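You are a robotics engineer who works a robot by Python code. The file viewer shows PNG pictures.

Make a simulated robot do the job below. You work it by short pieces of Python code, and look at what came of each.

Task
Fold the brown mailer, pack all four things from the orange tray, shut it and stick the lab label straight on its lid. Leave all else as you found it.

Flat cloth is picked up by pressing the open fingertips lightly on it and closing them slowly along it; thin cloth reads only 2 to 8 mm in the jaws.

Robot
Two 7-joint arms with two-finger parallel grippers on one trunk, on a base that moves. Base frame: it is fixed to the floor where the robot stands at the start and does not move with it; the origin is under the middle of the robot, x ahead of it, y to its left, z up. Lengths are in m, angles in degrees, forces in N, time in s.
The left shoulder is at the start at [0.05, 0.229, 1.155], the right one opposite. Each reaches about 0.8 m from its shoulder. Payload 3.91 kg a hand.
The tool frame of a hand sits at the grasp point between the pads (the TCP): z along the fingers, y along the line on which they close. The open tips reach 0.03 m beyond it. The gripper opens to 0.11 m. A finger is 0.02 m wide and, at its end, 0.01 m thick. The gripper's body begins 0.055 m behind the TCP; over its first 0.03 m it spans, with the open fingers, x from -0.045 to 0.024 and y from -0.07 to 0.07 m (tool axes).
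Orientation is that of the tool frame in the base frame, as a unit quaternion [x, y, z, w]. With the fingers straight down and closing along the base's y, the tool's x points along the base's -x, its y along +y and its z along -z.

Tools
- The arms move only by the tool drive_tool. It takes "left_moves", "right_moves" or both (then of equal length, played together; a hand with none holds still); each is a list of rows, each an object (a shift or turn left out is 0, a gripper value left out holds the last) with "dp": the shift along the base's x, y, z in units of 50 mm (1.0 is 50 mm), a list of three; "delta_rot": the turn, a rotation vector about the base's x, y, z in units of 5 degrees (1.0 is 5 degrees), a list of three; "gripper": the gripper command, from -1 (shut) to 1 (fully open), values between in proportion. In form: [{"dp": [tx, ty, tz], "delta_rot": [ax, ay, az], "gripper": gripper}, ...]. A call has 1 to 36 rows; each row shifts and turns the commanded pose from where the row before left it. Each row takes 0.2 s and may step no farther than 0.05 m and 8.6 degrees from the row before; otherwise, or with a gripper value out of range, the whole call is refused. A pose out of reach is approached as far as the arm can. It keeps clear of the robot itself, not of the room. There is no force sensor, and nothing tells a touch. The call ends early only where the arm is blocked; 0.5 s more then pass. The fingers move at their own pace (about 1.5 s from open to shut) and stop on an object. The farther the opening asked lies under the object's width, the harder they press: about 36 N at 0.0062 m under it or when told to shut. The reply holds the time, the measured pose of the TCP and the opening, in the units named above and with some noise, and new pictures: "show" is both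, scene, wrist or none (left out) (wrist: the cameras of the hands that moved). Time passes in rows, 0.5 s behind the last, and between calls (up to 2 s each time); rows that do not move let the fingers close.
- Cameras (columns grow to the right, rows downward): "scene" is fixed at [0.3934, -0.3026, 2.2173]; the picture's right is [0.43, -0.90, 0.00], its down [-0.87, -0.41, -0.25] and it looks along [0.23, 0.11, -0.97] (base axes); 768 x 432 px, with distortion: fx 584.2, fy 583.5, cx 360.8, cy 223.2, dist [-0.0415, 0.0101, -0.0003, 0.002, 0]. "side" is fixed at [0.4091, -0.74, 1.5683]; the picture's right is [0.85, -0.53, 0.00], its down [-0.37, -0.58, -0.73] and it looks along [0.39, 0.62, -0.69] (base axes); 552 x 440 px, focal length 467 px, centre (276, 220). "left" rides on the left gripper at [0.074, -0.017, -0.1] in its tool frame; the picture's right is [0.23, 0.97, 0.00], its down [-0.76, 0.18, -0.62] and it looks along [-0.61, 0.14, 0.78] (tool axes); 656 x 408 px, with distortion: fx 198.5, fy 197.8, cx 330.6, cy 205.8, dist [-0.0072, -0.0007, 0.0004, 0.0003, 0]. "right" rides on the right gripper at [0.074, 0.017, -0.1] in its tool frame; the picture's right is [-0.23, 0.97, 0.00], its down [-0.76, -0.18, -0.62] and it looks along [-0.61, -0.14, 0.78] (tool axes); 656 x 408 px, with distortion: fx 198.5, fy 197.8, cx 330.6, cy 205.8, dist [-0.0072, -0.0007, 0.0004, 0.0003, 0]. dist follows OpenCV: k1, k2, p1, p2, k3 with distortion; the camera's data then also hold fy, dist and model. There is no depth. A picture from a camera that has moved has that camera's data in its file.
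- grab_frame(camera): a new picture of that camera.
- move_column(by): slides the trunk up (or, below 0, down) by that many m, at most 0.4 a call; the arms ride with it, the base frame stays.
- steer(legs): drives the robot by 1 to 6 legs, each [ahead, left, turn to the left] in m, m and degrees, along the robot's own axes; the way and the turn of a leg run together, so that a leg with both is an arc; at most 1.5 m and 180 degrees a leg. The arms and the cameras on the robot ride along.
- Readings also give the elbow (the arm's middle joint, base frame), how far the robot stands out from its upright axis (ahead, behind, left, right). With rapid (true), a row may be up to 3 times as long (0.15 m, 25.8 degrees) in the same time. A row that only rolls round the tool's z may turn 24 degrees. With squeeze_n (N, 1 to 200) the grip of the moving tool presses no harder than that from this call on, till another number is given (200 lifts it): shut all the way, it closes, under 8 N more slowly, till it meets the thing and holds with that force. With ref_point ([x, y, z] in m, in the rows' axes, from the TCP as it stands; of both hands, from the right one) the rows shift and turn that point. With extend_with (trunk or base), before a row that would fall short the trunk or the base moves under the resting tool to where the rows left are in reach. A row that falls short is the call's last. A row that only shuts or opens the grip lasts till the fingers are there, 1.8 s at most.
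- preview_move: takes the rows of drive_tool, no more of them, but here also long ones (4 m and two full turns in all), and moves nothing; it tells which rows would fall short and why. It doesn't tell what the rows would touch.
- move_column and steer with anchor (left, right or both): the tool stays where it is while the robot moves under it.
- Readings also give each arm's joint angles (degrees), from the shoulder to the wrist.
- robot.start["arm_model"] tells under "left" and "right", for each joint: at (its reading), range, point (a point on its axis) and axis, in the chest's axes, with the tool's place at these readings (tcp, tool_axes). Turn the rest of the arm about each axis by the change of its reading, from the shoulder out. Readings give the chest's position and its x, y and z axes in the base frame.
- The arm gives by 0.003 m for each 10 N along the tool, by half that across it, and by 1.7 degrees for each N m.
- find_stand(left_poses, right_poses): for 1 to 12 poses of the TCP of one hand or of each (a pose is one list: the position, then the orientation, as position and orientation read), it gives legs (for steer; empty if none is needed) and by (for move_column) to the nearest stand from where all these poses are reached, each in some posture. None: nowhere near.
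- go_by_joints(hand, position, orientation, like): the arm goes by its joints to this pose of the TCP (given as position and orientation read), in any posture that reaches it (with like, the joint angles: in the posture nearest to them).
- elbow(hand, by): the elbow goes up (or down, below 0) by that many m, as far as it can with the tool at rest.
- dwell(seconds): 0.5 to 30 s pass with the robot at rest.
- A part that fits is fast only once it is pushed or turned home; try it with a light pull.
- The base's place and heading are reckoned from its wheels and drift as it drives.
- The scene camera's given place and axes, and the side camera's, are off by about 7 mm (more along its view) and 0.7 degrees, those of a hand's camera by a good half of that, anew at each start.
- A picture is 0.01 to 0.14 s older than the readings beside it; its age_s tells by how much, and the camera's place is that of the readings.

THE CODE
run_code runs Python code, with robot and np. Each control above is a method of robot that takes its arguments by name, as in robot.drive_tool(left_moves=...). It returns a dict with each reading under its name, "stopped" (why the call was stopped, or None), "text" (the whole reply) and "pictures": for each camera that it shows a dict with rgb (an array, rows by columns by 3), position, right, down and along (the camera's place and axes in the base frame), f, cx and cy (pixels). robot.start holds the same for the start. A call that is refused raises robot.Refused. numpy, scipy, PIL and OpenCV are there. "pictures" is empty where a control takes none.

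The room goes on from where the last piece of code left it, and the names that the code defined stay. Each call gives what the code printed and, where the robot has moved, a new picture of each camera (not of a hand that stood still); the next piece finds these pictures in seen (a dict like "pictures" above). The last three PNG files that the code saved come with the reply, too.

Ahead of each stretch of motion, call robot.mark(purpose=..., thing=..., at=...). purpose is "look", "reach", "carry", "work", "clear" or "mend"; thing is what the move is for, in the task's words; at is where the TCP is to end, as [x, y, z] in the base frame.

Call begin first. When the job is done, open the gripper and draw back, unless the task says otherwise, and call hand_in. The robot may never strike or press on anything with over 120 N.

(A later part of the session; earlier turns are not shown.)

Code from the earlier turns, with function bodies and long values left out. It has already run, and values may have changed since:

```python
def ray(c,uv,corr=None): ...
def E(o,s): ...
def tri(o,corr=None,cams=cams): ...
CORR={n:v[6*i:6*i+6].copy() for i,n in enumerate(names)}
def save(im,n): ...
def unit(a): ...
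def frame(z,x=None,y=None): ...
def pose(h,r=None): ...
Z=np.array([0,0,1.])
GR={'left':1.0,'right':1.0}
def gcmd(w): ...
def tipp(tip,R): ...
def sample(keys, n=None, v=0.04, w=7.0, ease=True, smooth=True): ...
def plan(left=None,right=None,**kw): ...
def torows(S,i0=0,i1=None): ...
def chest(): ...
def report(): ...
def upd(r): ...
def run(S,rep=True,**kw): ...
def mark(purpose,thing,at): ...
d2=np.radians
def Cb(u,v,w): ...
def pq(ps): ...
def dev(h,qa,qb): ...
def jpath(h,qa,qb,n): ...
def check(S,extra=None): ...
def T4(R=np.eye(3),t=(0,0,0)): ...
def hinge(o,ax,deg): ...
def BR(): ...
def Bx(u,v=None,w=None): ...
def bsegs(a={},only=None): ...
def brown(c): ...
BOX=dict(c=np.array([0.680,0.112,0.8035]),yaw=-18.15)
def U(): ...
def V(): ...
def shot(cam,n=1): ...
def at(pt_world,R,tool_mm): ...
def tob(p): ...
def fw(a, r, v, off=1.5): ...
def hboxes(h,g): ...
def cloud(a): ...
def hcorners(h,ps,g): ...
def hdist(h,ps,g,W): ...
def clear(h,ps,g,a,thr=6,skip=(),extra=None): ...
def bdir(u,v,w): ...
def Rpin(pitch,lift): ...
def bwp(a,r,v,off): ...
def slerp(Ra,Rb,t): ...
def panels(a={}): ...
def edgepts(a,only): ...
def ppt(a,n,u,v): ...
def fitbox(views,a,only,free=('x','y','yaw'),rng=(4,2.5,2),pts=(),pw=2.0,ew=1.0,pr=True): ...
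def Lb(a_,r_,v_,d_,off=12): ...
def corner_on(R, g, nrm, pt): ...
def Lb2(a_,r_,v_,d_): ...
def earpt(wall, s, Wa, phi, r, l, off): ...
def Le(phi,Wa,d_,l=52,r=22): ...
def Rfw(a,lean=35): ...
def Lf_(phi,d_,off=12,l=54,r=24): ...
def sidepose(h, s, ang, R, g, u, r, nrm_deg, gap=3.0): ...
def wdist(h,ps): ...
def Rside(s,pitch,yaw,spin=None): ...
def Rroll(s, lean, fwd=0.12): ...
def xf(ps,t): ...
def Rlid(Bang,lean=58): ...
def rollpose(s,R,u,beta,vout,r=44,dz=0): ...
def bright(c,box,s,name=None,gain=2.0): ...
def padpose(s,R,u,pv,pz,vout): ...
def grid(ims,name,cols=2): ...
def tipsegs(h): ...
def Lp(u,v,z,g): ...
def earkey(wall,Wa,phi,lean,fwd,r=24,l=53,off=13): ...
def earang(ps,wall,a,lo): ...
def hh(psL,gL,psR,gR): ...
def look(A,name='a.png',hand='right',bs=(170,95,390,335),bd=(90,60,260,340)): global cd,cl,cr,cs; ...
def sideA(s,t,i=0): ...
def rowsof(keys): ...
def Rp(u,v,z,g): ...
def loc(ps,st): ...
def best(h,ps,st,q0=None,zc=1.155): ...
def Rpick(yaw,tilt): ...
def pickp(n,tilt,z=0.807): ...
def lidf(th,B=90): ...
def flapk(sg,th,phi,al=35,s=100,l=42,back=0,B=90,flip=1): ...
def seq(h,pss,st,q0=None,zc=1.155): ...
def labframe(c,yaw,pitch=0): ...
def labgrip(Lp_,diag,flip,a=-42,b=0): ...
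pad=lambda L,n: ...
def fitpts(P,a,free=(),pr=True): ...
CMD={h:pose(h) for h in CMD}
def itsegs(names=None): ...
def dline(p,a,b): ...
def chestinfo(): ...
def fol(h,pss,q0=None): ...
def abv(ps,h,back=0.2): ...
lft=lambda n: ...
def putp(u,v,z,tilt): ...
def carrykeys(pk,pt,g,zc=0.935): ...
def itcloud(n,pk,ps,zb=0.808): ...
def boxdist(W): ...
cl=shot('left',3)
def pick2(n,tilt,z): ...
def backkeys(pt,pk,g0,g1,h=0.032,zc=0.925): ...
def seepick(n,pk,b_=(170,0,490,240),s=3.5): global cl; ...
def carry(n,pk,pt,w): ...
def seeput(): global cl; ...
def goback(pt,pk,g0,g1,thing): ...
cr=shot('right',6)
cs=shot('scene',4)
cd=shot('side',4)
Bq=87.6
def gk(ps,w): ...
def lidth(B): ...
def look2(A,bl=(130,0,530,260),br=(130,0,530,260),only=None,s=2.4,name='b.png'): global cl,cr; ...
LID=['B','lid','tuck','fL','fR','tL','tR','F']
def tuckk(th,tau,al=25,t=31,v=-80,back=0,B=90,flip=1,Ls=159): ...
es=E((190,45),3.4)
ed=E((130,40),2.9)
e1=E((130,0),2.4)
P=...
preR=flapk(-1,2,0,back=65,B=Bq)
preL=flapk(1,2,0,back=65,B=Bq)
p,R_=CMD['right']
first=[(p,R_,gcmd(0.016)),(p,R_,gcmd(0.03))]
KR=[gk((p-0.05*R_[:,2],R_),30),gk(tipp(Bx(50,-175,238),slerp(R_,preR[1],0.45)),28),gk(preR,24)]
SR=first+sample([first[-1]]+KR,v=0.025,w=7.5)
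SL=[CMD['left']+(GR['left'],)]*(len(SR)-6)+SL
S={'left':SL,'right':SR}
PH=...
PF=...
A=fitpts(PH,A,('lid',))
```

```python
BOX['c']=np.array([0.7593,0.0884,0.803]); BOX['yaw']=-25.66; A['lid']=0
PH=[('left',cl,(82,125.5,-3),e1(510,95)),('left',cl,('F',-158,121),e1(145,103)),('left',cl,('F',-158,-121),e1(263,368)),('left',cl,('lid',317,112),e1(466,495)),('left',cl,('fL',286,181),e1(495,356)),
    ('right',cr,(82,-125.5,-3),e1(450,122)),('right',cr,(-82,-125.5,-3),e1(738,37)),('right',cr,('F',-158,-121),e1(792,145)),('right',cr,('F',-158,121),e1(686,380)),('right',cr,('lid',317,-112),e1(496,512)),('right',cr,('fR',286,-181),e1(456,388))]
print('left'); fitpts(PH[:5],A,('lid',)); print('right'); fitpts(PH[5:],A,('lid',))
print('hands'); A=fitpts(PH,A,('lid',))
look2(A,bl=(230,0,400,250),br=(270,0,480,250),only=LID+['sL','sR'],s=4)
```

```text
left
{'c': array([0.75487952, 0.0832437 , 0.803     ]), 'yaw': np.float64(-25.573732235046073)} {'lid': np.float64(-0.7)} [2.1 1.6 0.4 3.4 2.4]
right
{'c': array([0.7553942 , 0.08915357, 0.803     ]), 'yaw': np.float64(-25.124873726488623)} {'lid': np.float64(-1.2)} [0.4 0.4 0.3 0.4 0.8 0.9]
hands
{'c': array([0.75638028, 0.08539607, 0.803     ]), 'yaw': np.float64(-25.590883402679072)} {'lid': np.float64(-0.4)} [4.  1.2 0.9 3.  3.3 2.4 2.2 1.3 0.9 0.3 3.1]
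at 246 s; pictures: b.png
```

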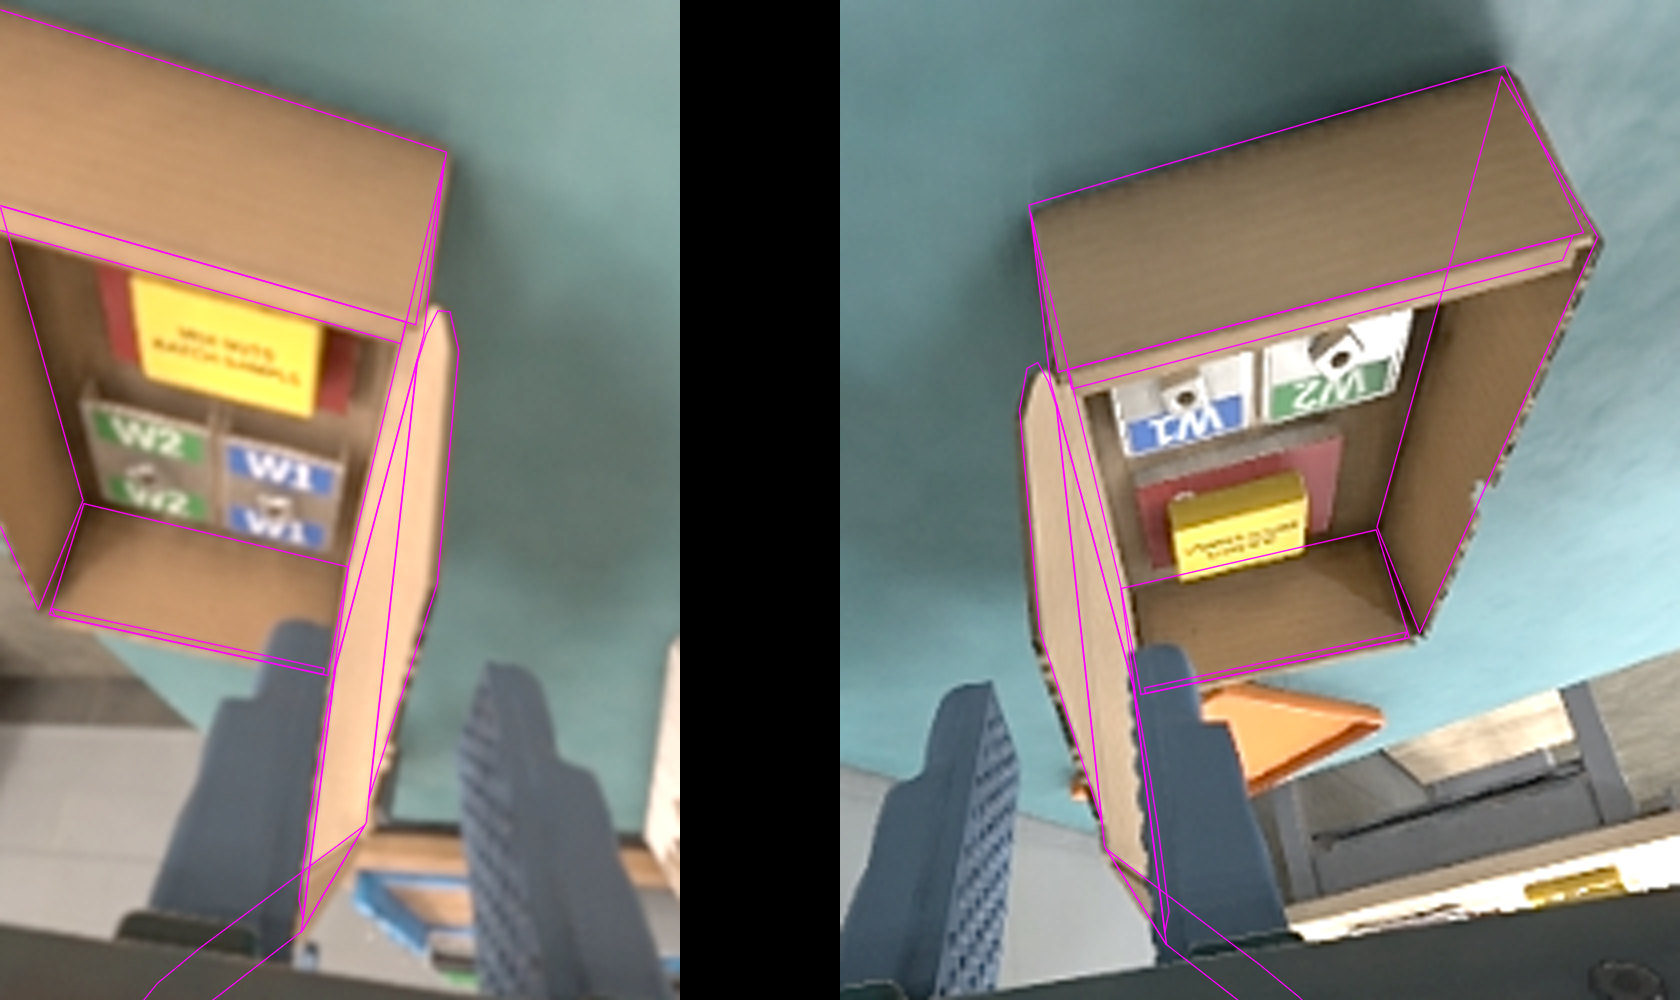

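```python
BOX['c']=np.array([0.7558,0.0882,0.803]); BOX['yaw']=-25.3; th0=-0.6; A['lid']=th0
K={h:[gk(flapk(sg,th0,0,back=42,B=Bq),24),gk(flapk(sg,th0,0,back=15,B=Bq),20),gk(flapk(sg,th0,0,B=Bq),14)] for h,sg in(('left',1),('right',-1))}
S=plan(v=0.018,**K)
for h in S: S[h]+=[S[h][-1][:2]+(-1,)]
print(len(S['left'])); mark('reach','mailer: lid side flaps',S['right'][-1][0]); run(S)
look2(A,bl=(200,0,460,250),br=(200,0,460,250),only=LID+['sL','sR'],s=3)
FK=[(th0,20),(th0,45),(th0,70),(th0,94),(15,94),(32,94),(50,94)]
K={h:[gk(flapk(sg,*k,B=Bq),0)+((1.5,) if k in(FK[0],FK[4]) else ()) for k in FK] for h,sg in(('left',1),('right',-1))}
S=plan(w=7,**K); print(len(S['left']),fol('left',S['left']),fol('right',S['right']))
print(clear('left',S['left'][-1][:2],0.003,dict(A,lid=50,fL=94,fR=94),thr=14,skip=('fL',)),hcorners('left',S['left'][-1][:2],0.003)[:,2].min())
```

```text
7
left [0.9099 0.2039 1.0044] err mm [-1.1 -0.3  1.6] deg [-0.   0.2  0. ] w 0.0021 [77.0, 30.9, -60.9, 57.4, 101.5, -90.4, -63.7]
right [ 0.7645 -0.1054  1.0028] err mm [-0.2 -0.  -0. ] deg [-0.   0.1  0. ] w 0.0021 [71.5, 25.9, -46.4, 56.4, 89.4, -96.8, -63.5]
t 247.9 chest [0.3, 0.3033, 1.1556] stopped None
26 (array([ 15.,  29., -57., 122., -47., -71.,  76.]), array([16.518,  0.   ])) (array([ 16.,  29., -58., 122., -47., -70.,  76.]), array([17.177,  0.   ]))
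['conn/tuck 11'] 0.8295022487560946
at 248 s; pictures: scene, right, left, side, b.png
```

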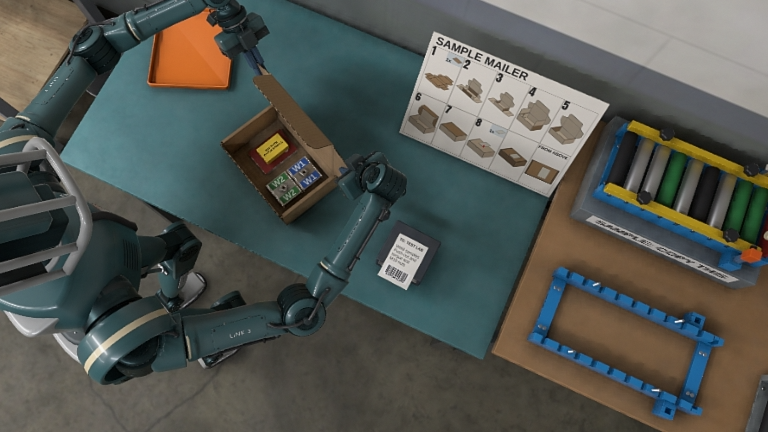

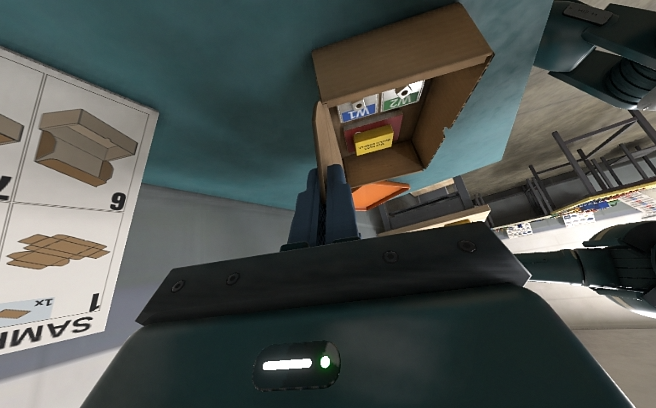

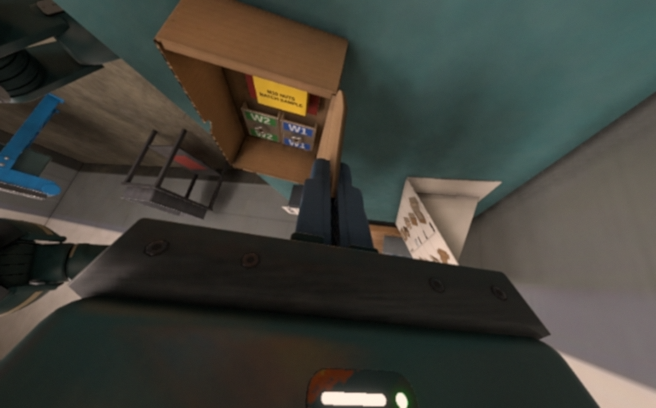

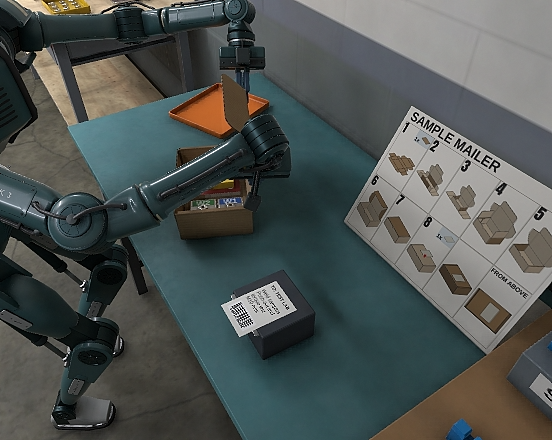

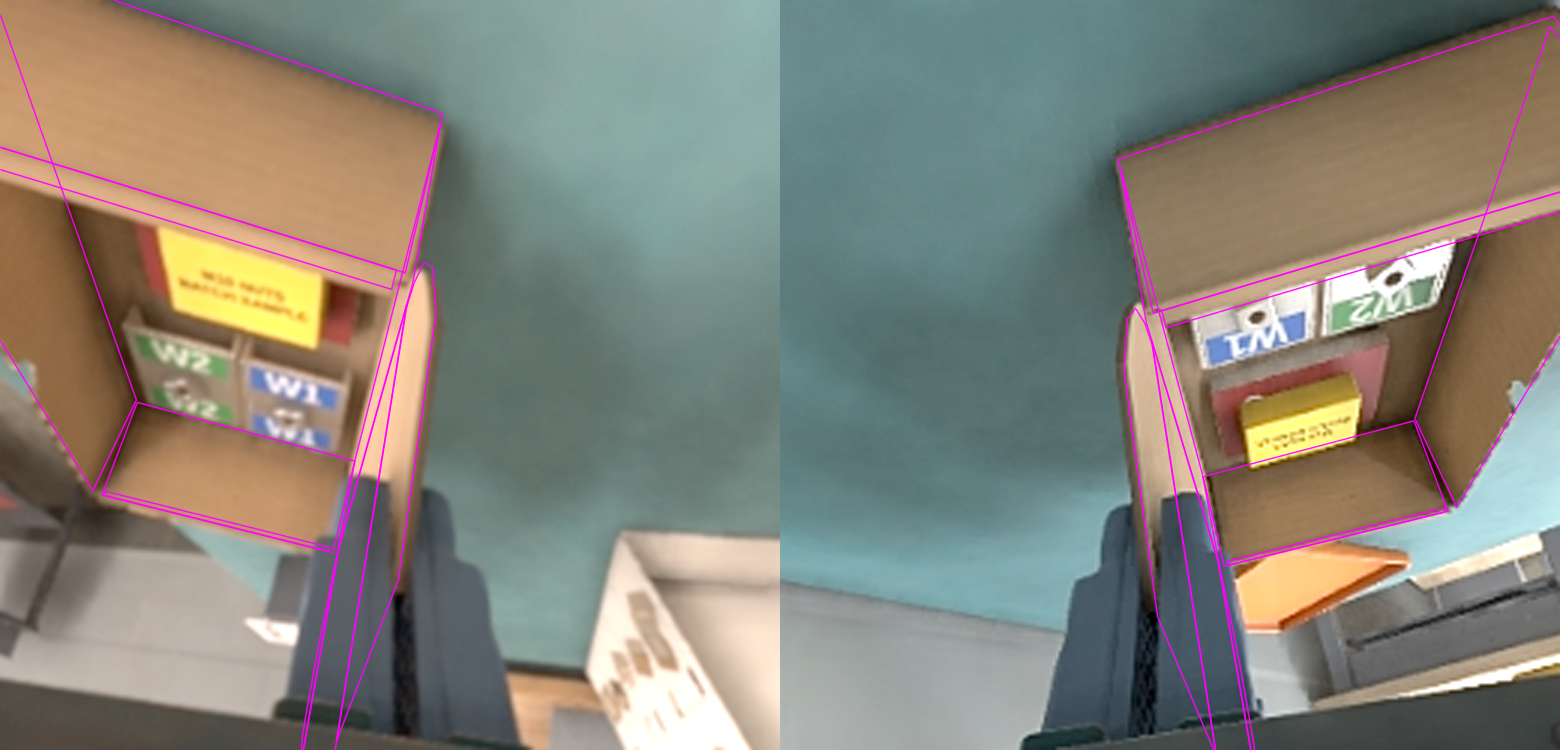

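```python
ok=check(S)
if ok:
    K={h:[gk(flapk(sg,*k,B=Bq),0)+((1.5,) if k==FK[0] else ()) for k in FK[:4]] for h,sg in(('left',1),('right',-1))}
    S=plan(w=7,**K); mark('work','mailer: fold the lid side flaps in',S['right'][-1][0]); run(S)
    A.update(fL=94,fR=94)
    look(A,bs=(190,45,410,285),bd=(130,40,300,320)); look2(A,only=LID+['sL','sR'])
```

```text
26 rows (every 1): every row is in reach
left [0.8313 0.1749 1.0074] err mm [0.7 2.8 1.5] deg [-0.  -0.3  0.4] w 0.0021 [76.9, 31.4, -71.9, 105.0, 50.5, -94.2, 70.7]
right [ 0.7366 -0.0241  1.0061] err mm [-1.8 -1.2  0.2] deg [ 0.  -0.1 -0.4] w 0.0024 [63.7, 24.4, -55.5, 104.2, 38.8, -103.4, 60.9]
t 251.9 chest [0.2992, 0.3022, 1.1575] stopped None
at 252 s; pictures: scene, right, left, side, a.png, b.png
```

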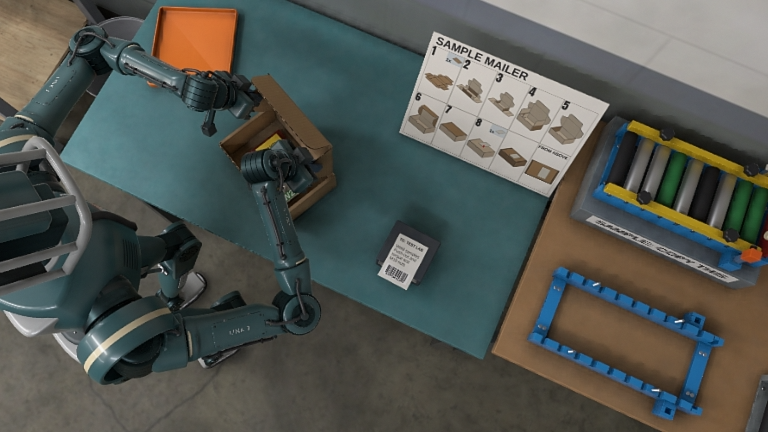

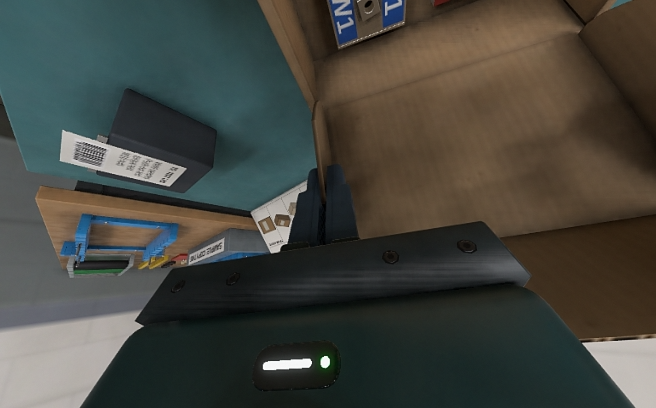

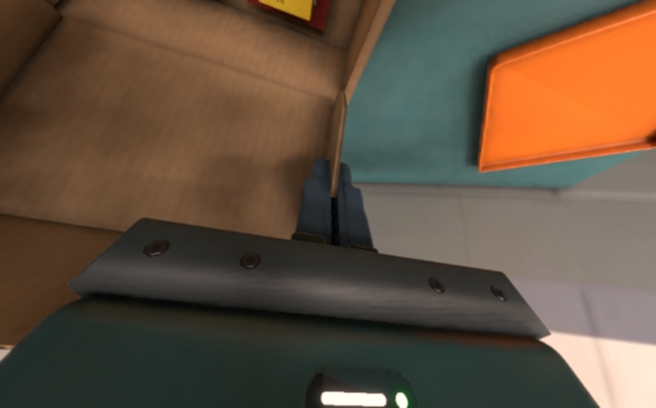

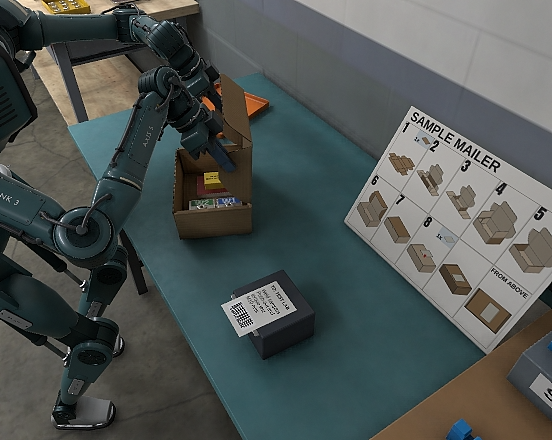

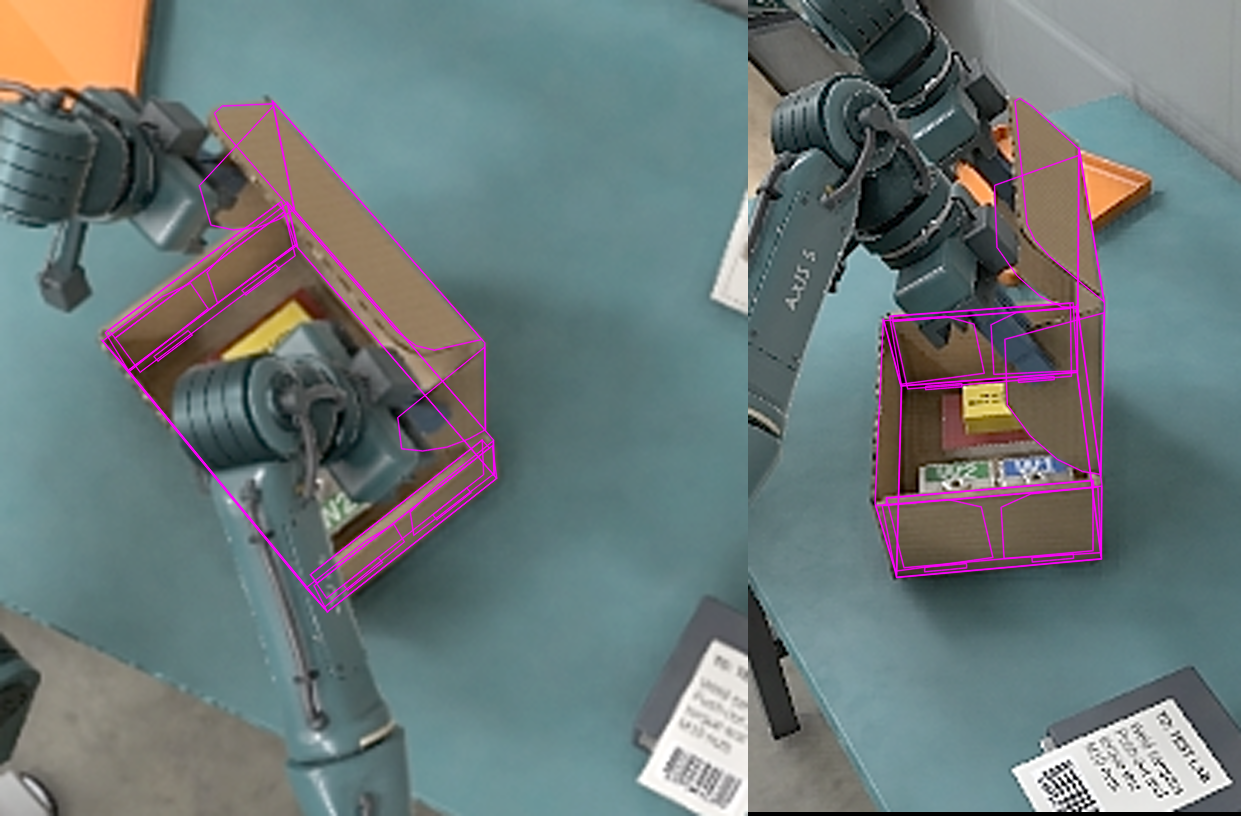

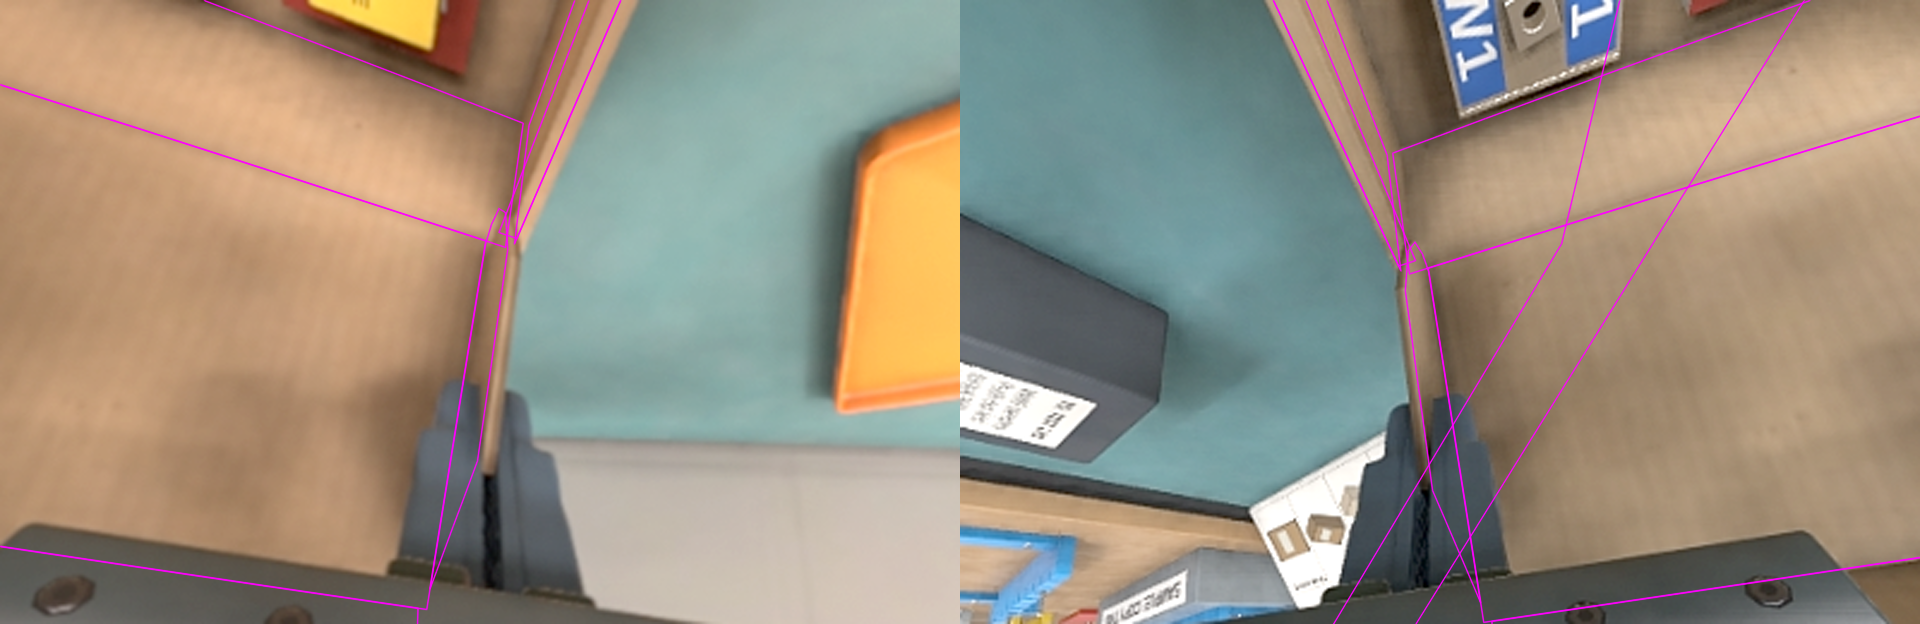

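```python
def fk(sg,th,phi=94,dv=1.6,**kw):
    p,R_=flapk(sg,th,phi,B=Bq,**kw); return (p+V()*sg*dv/1000,R_)
K={h:[gk(fk(sg,th),0)+((1.5,) if th==15 else ()) for th in(15,32,51)] for h,sg in(('left',1),('right',-1))}
S=plan(w=6,v=0.022,**K); print(len(S['left'])); mark('work','mailer: swing the lid down with its flaps inside',S['right'][-1][0]); run(S)
A.update(lid=51)
look(A,bs=(190,45,410,285),bd=(130,40,300,320)); look2(A,only=LID+['sL','sR'])
```

```text
12
left [0.7584 0.2098 0.9201] err mm [-0.5  2.   3.6] deg [-0.4 -0.4  0.5] w 0.0021 [56.3, 36.3, -102.4, 122.2, -34.1, -94.8, 104.5]
right [0.6653 0.0099 0.9187] err mm [-0.1  0.   2.2] deg [-0.2 -0.6  0.1] w 0.0024 [39.4, 36.2, -84.1, 121.3, -41.4, -85.0, 93.1]
t 254.7 chest [0.2986, 0.3032, 1.1553] stopped None
at 255 s; pictures: scene, right, left, side, a.png, b.png
```

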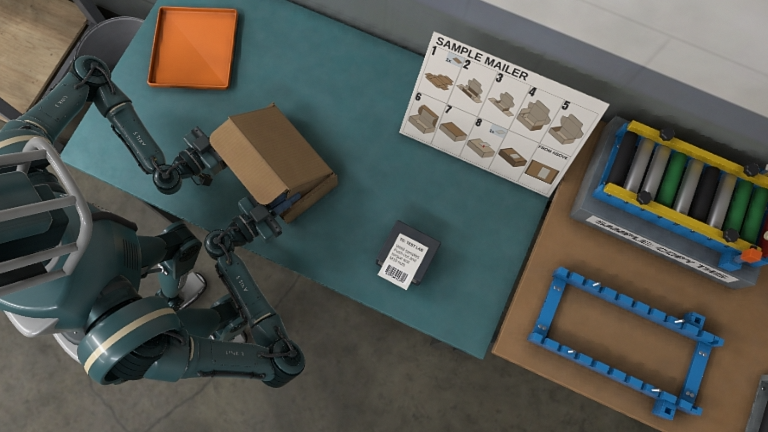

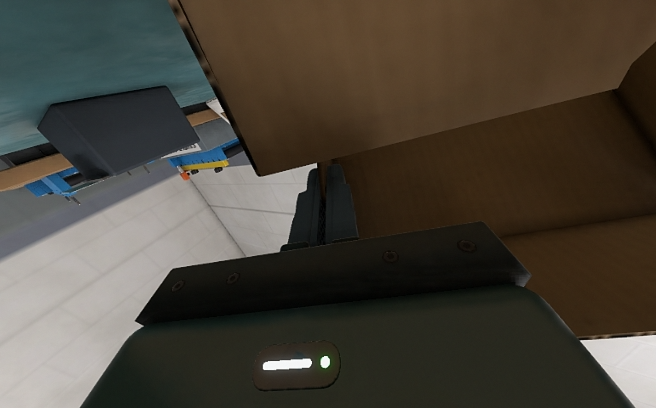

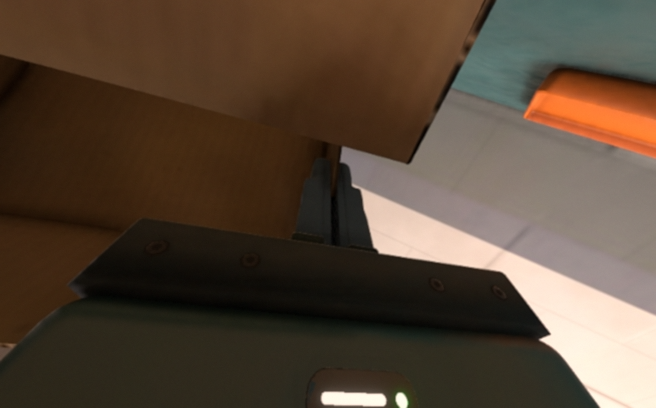

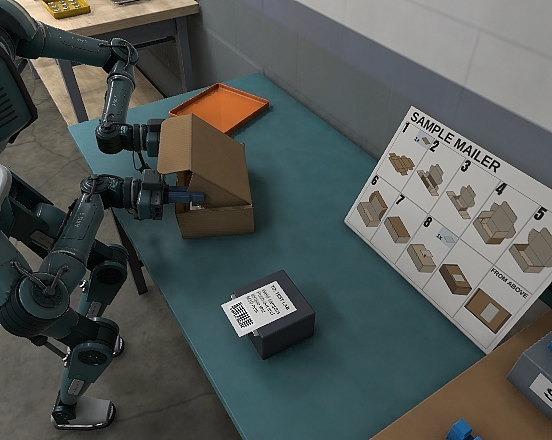

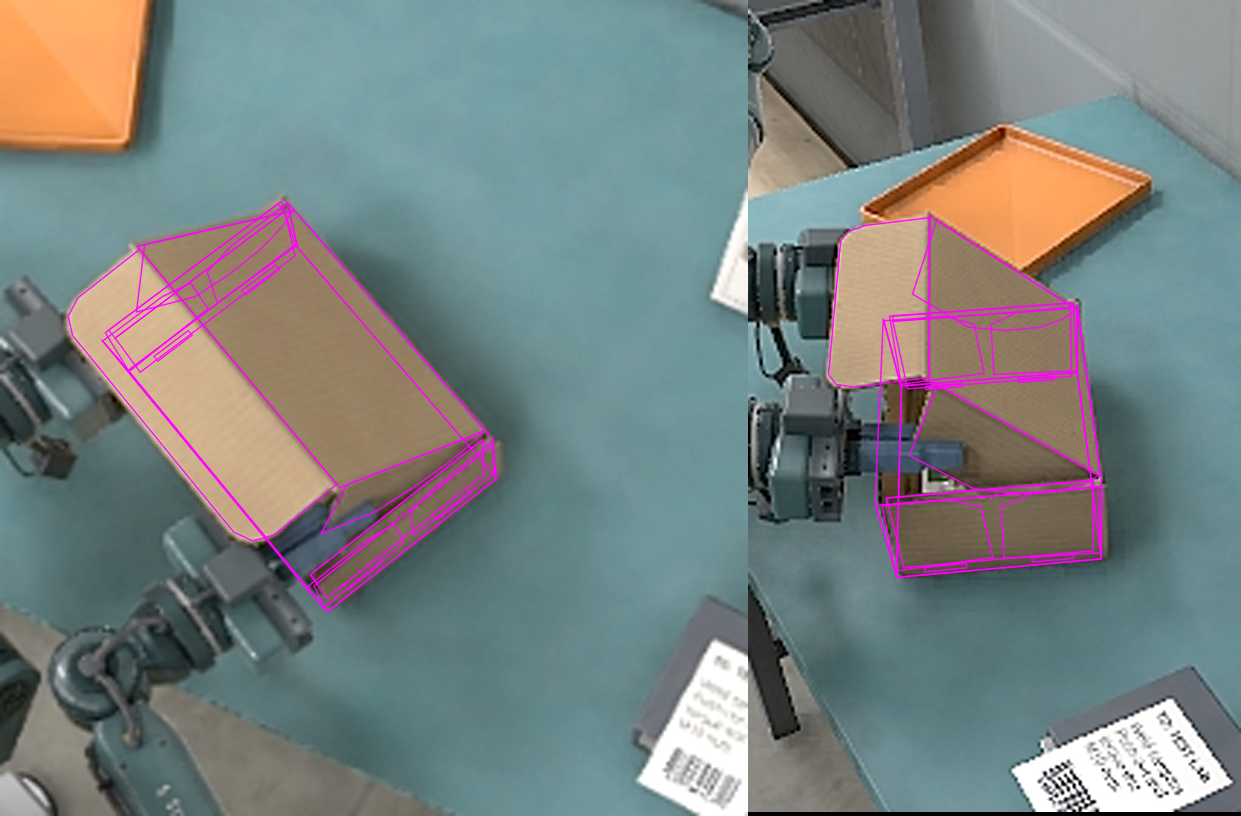

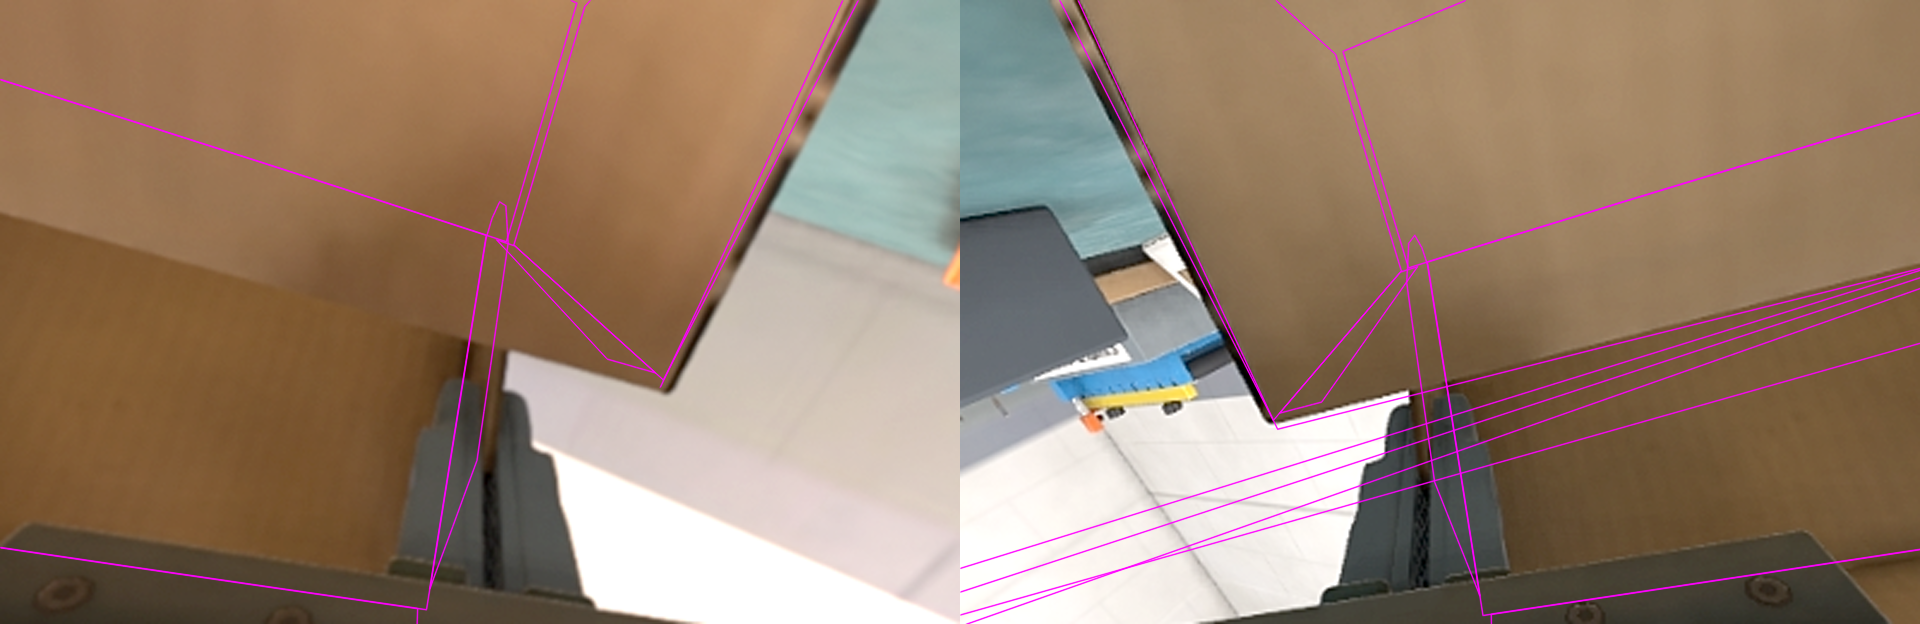

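```python
cs=shot('scene',8); cd=shot('side',8)
bs=(200,90,345,230); bd=(150,100,265,250)
save(bright(cs,bs,7,gain=1.9),'a.png'); save(bright(cd,bd,7,gain=2.1),'b.png')
```

```text
at 255 s; pictures: a.png, b.png
```

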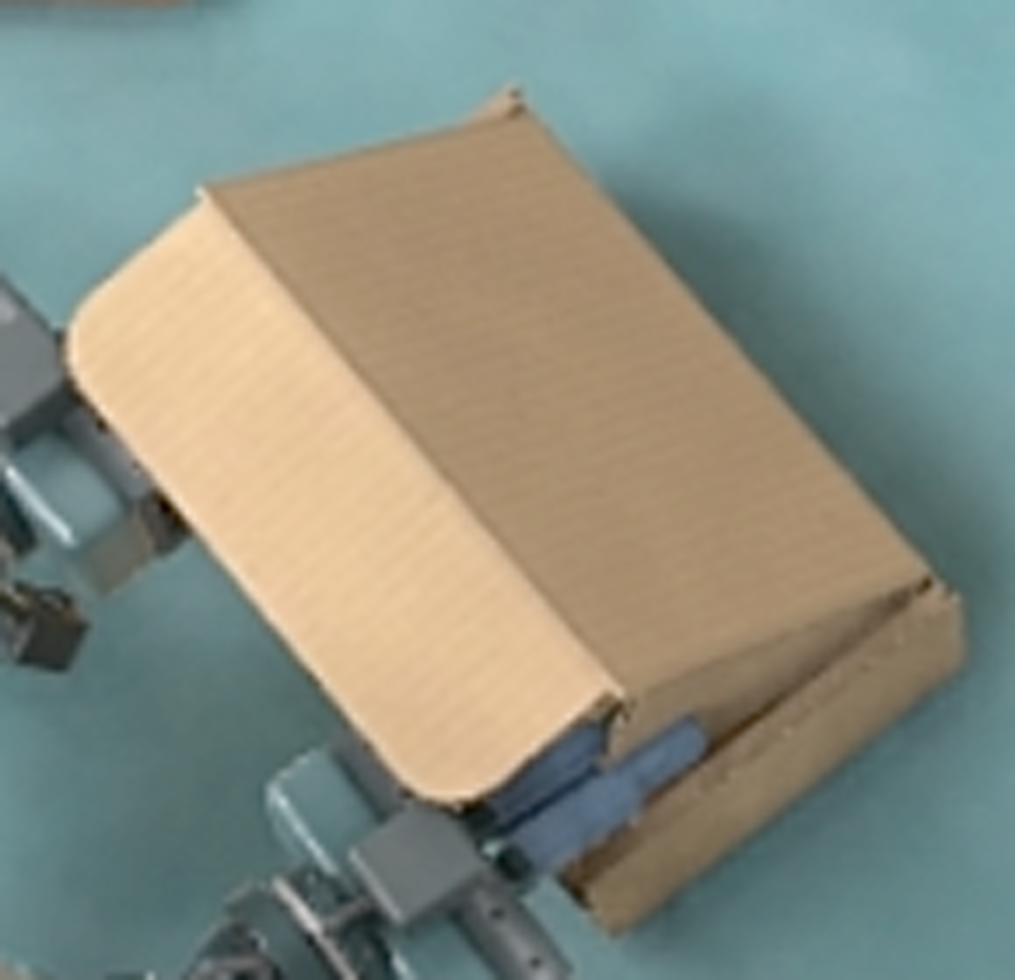

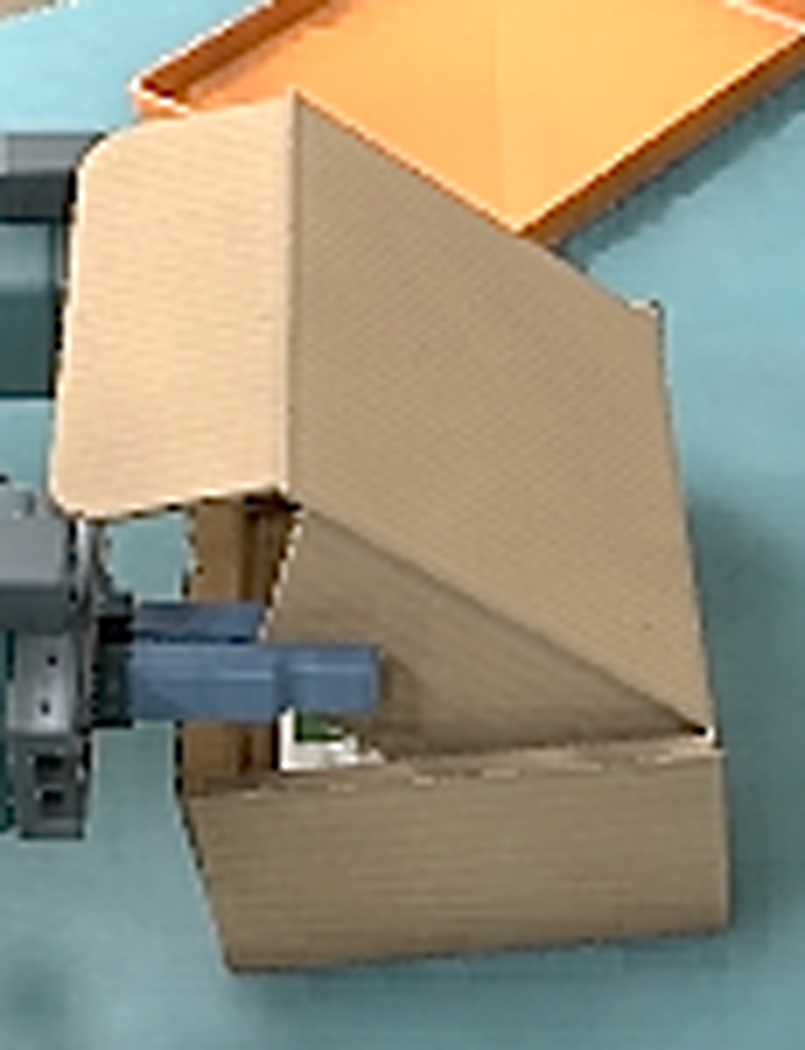

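```python
es=E(bs[:2],7); ed=E(bd[:2],7); cams2={'scene':cs,'side':cd}
for nm,a_,b_ in[('crease L',(203,190),(297,92)),('crease R',(618,697),(285,495)),('hinge R',(930,580),(712,733)),('wall back L',(518,88),(660,303)),('base FR',(612,937),(232,972)),('base BR',(965,660),(728,928)),('F top R',(558,878),(178,795)),('side top BR',(960,598),(722,757))]:
    print(nm,tob(tri({'scene':es(*a_),'side':ed(*b_)},CORR,cams2)).round(1))
print('model crease',ppt(A,'lid',317,112).round(1),'hinge',ppt(A,'lid',158,112).round(1),'F',ppt(A,'F',-158,121).round(1),'tucktip',ppt(A,'tuck',389,0).round(1))
o,d=ray(cs,es(240,585),CORR['scene']); o2,d2_=ray(cd,ed(68,330),CORR['side'])
# tuck tip line: intersect the two view planes containing the box's v axis
n1=np.cross(d,V()); n2=np.cross(d2_,V()); X=np.linalg.solve(np.array([n1,n2,V()]),[n1@o,n2@o2,V()@BOX['c']]); print('tuck tip',tob(X).round(1))
print(tob(pose('left')[0]),tob(pose('right')[0]))
```

```text
crease L [-34.6 113.7 182.8]
crease R [ -37.5 -112.   181.8]
hinge R [  83.3 -114.5   77.5]
wall back L [ 86.3 124.4  79.7]
base FR [ -76.8 -123.5   -0.3]
base BR [  86.4 -124.2    0.2]
F top R [ -83.3 -114.9   71.5]
side top BR [  86.2 -126.6   78.1]
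model crease [-35.  112.  182.1] hinge [ 84.2 112.   76.9] F [-86.4 121.   76.8] tucktip [-107.4   -0.   176.1]
tuck tip [-107.7    0.   167.3]
[-49.61610156 111.04756848 117.1       ] [ -48.35735004 -109.46555027  115.7       ]
at 255 s; pictures: none, as the robot has not moved
```

```python
BOX['c']=BOX['c']+U()*0.002
def chain(th,tau): return dict(A,B=91,lid=th-1,tuck=tau,fL=89,fR=89)
def crease(th): return np.array([79.5-159*np.sin(d2(th)),0,76.5+159*np.cos(d2(th))])
def Rlean(lam,side=0): return frame(bdir(np.sin(d2(lam)),side,-np.cos(d2(lam))),x=-U()*np.cos(d2(lam))-Z*np.sin(d2(lam)))
def touch(P,n,R,gap=0):
    sup=9.0*abs(R[:,0]@(BR()@n))+9.0*abs(R[:,1]@(BR()@n))
    return tipp(Bx(P+n*(1.5+sup+gap)),R)
def tuckpush(th,tau,lam,t=37,v=-55,gap=0):
    ps=d2(th+tau); d=np.array([-np.sin(ps),0,np.cos(ps)]); n=np.array([np.cos(ps),0,np.sin(ps)])
    return touch(crease(th)+d*t+[0,v,0],n,Rlean(lam),gap)+(-1,)
def lidpush(th,lam=12,s=125,v=55,gap=0):
    a=d2(th); d=np.array([-np.sin(a),0,np.cos(a)]); n=np.array([np.cos(a),0,np.sin(a)])
    return touch(np.array([79.5,v,76.5])+d*s,n,Rlean(lam),gap)+(-1,)
TH=48.7
p,R_=CMD['right']; zt=R_[:,2]; k1=tuckpush(TH,52,27,gap=14)
firstR=[(p-V()*0.003,R_,gcmd(0.014))]
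KR=[gk((p-V()*0.004-0.03*zt,R_),14),gk((p-V()*0.022-0.055*zt+Z*0.004,R_),10),gk(tipp(Bx(-92,-152,160),slerp(R_,k1[1],0.3)),0),gk(tipp(Bx(-92,-135,205),slerp(R_,k1[1],0.7)),0),gk(tipp(Bx(-82,-85,208),slerp(R_,k1[1],0.95)),0),k1,tuckpush(TH,52,27),tuckpush(TH,64,31),tuckpush(TH,76,36)]
SR=firstR+sample([firstR[-1]]+KR,v=0.024,w=7); print(len(SR),fol('right',SR))
for b_ in SR: print(tob(b_[0]+0.03*b_[1][:,2]).round(),clear('right',b_[:2],(b_[2]+1)*0.055,chain(TH,52),thr=9),hh(CMD['left'],0.003,b_,0))
p,R_=CMD['left']; zt=R_[:,2]; l1=lidpush(TH,gap=12)
firstL=[(p+V()*0.003,R_,gcmd(0.013))]
KL=[gk((p+V()*0.005-0.025*zt,R_),13),gk((p+V()*0.028-0.05*zt+Z*0.002,R_),10),gk(tipp(Bx(-75,156,150),slerp(R_,l1[1],0.3)),0),gk(tipp(Bx(-45,145,190),slerp(R_,l1[1],0.65)),0),gk(tipp(Bx(-10,100,192),slerp(R_,l1[1],0.92)),0),l1,lidpush(TH,gap=1)]
SL=firstL+sample([firstL[-1]]+KL,v=0.024,w=7); print(len(SL),fol('left',SL))
for b_ in SL: print(tob(b_[0]+0.03*b_[1][:,2]).round(),clear('left',b_[:2],(b_[2]+1)*0.055,chain(TH,76),thr=9),hh(b_,0,SR[-1],0))
CK=[(55,92,42),(62,104,48),(66,107,50),(70.5,106,52)]
for th,ta,la in CK:
    a_=lidpush(th); b_=tuckpush(th,ta,la); print(th,hh(a_,0,b_,0),clear('right',b_[:2],0,chain(th,ta),thr=12),clear('left',a_[:2],0,chain(th,ta),thr=12))
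print(fol('right',[tuckpush(*k) for k in CK],fol('right',SR)[0]))
```

```text
17 (array([  20.,  -18.,  -30.,  126.,  -26., -115.,   14.]), array([0.   , 0.093]))
[ -20. -114.  110.] ['conn/tuck 5', 'tip/fR 5', 'finger/fR 6'] ('body', 96)
[ -29. -112.  111.] ['tip/fR 4', 'finger/fR 4'] ('body', 95)
[ -46. -112.  113.] ['tip/fR 5', 'finger/fR 7'] ('body', 96)
[ -67. -124.  117.] ['tip/fR 6'] ('body', 108)
[ -80. -135.  125.] [] ('body', 121)
[ -88. -146.  142.] [] ('body', 135)
[ -92. -152.  159.] [] ('body', 144)
[ -93. -150.  175.] [] ('body', 148)
[ -93. -145.  191.] [] ('body', 154)
[ -92. -138.  203.] [] ('body', 159)
[ -90. -126.  206.] [] ('cam', 157)
[ -85. -102.  208.] [] ('cam', 145)
[-81. -78. 207.] [] ('cam', 132)
[-80. -56. 195.] [] ('tip', 108)
[-77. -55. 175.] ['tip/tuck -0'] ('body', 95)
[-73. -55. 165.] ['tip/tuck -4', 'finger/tuck 5'] ('body', 84)
[-71. -55. 162.] ['tip/tuck -4', 'finger/tuck 1'] ('body', 80)
19 (array([ 99.,  24., -96.,  96.,  86., -83.,  73.]), array([0.  , 0.01]))
[-20. 114. 110.] ['finger/tuck 7', 'body/tuck 3', 'tip/fL 5', 'finger/fL 5'] ('body', 82)
[-29. 113. 111.] ['finger/tuck 8', 'tip/fL 5', 'finger/fL 4'] ('body', 82)
[-44. 114. 113.] ['finger/tuck 8', 'tip/fL 5', 'finger/fL 7'] ('body', 83)
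[-63. 128. 115.] ['tip/fL 1'] ('body', 93)
[-71. 140. 120.] [] ('body', 99)
[-74. 147. 128.] [] ('body', 98)
[-75. 153. 138.] [] ('body', 96)
[-75. 156. 149.] [] ('body', 96)
[-72. 156. 160.] [] ('body', 96)
[-64. 154. 172.] [] ('body', 94)
[-55. 151. 183.] [] ('body', 90)
[-46. 146. 190.] [] ('body', 85)
[-36. 137. 191.] [] ('body', 78)
[-23. 122. 192.] [] ('body', 68)
[-12. 105. 192.] [] ('body', 64)
[ -5.  84. 189.] [] ('body', 43)
[  0.  61. 181.] [] ('body', 21)
[ -2.  55. 172.] [] ('body', 15)
[ -8.  55. 166.] ['tip/lid 2'] ('body', 15)
55 ('body', 15) ['tip/tuck 3'] ['tip/lid 1']
62 ('body', 21) ['tip/tuck 3'] ['tip/lid 1']
66 ('body', 25) ['tip/tuck 3'] ['tip/lid 1']
70.5 ('body', 30) ['tip/F 9', 'tip/tuck 3'] ['tip/lid 1']
(array([  4.,   1., -43., 129., -29., -90.,  32.]), array([5.625, 0.   ]))
at 255 s; pictures: none, as the robot has not moved
```

```python
def Rlean(lam,side=0):
    z=unit(np.array([np.sin(d2(lam))*np.cos(d2(side)),np.sin(d2(side)),-np.cos(d2(lam))*np.cos(d2(side))]))
    return frame(BR()@z,x=-U()*np.cos(d2(lam))-Z*np.sin(d2(lam)))
def tuckpush(th,tau,lam,side=30,t=37,v=-50,gap=0):
    ps=d2(th+tau); d=np.array([-np.sin(ps),0,np.cos(ps)]); n=np.array([np.cos(ps),0,np.sin(ps)])
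    return touch(crease(th)+d*t+[0,v,0],n,Rlean(lam,side),gap)+(-1,)
def lidpush(th,lam=20,side=-25,s=125,v=45,gap=0):
    a=d2(th); d=np.array([-np.sin(a),0,np.cos(a)]); n=np.array([np.cos(a),0,np.sin(a)])
    return touch(np.array([79.5,v,76.5])+d*s,n,Rlean(lam,side),gap)+(-1,)
def mkR(l0,side):
    p,R_=CMD['right']; zt=R_[:,2]; k1=tuckpush(TH,52,l0,side,gap=14)
    firstR=[(p-V()*0.003,R_,gcmd(0.014))]
    KR=[gk((p-V()*0.004-0.03*zt,R_),14),gk((p-V()*0.022-0.055*zt+Z*0.004,R_),10),gk(tipp(Bx(-90,-152,160),slerp(R_,k1[1],0.4)),0),gk(tipp(Bx(-88,-135,203),slerp(R_,k1[1],0.8)),0),gk(tipp(Bx(-82,-85,206),slerp(R_,k1[1],0.97)),0),k1,tuckpush(TH,52,l0,side),tuckpush(TH,64,l0+3,side),tuckpush(TH,74,l0+6,side)]
    return firstR+sample([firstR[-1]]+KR,v=0.024,w=7)
def mkL(lam,side):
    p,R_=CMD['left']; zt=R_[:,2]; l1=lidpush(TH,lam,side,gap=12)
    firstL=[(p+V()*0.003,R_,gcmd(0.013))]
    KL=[gk((p+V()*0.005-0.028*zt,R_),13),gk((p+V()*0.022-0.056*zt+Z*0.002,R_),12),gk(tipp(Bx(-72,156,150),slerp(R_,l1[1],0.35)),0),gk(tipp(Bx(-42,145,190),slerp(R_,l1[1],0.7)),0),gk(tipp(Bx(-10,95,192),slerp(R_,l1[1],0.95)),0),l1,lidpush(TH,lam,side,gap=1)]
    return firstL+sample([firstL[-1]]+KL,v=0.024,w=7)
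for l0 in(30,42,52):
    for side in(20,32,45):
        SR=mkR(l0,side); q,w_=fol('right',SR); q2,w2=fol('right',[tuckpush(th,ta,l0+6+i*3,side) for i,(th,ta,_) in enumerate(CK)],q); print('R',l0,side,len(SR),q,w_,q2,w2)
for lam in(15,28):
    for side in(-15,-28,-40):
        SL=mkL(lam,side); q,w_=fol('left',SL); q2,w2=fol('left',[lidpush(th,lam,side) for th in(60,70,80,91)],q); print('L',lam,side,len(SL),q,w_,q2,w2)
```

```text
R 30 20 18 [ 79.  42. -83. 132.  49. -74.  86.] [0.   0.04] [ 53.  41. -79. 134.  18. -74.  82.] [10.362  0.   ]
R 30 32 19 [ 63.  48. -68. 132.  52. -63.  72.] [0.    0.041] [ 41.  48. -67. 133.  24. -55.  70.] [11.335  0.   ]
R 30 45 20 [ 46.  51. -52. 129.  63. -52.  52.] [0.    0.036] [ 30.  51. -55. 128.  43. -38.  48.] [15.356  0.   ]
R 42 20 17 [ 69.  42. -80. 138.  29. -78.  86.] [0.    0.047] [ 38.  41. -73. 135.  -3. -71.  76.] [7.383 0.   ]
R 42 32 18 [ 50.  48. -62. 137.  33. -63.  69.] [0.    0.047] [ 28.  47. -61. 134.   5. -50.  66.] [7.957 0.   ]
R 42 45 18 [ 36.  51. -48. 133.  49. -47.  49.] [0.    0.038] [ 19.  50. -50. 129.  29. -31.  44.] [12.309  0.   ]
R 52 20 15 [ 52.  40. -72. 140.  10. -80.  77.] [0.    0.055] [ 23.  38. -66. 133. -20. -64.  70.] [5.855 0.   ]
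R 52 32 17 [ 37.  45. -55. 140.  18. -61.  63.] [0.    0.051] [ 15.  44. -55. 132.  -9. -43.  62.] [6.63 0.  ]
R 52 45 18 [ 29.  51. -46. 135.  37. -41.  46.] [0.    0.034] [ 12.  47. -46. 127.  17. -24.  41.] [11.328  0.   ]
L 15 -15 19 [ 89.  33. -85. 102.  81. -75.  69.] [0.    0.006] [ 76.  35. -86. 110.  67. -72.  75.] [33.814  0.   ]
L 15 -28 19 [ 78.  39. -74. 104.  83. -69.  60.] [0.    0.009] [ 65.  42. -76. 111.  70. -63.  64.] [32.457  0.   ]
L 15 -40 20 [ 65.  41. -61. 104.  87. -65.  49.] [0.   0.01] [ 53.  45. -64. 110.  77. -56.  50.] [33.625  0.   ]
L 28 -15 18 [ 85.  35. -84. 113.  64. -74.  76.] [0.    0.008] [ 70.  37. -84. 119.  48. -73.  81.] [24.711  0.   ]
L 28 -28 18 [ 72.  41. -70. 114.  66. -66.  64.] [0.    0.011] [ 58.  44. -73. 119.  51. -60.  68.] [24.053  0.   ]
L 28 -40 19 [ 58.  43. -58. 112.  73. -59.  49.] [0.    0.009] [ 47.  47. -62. 117.  62. -50.  51.] [26.374  0.   ]
at 255 s; pictures: none, as the robot has not moved
```

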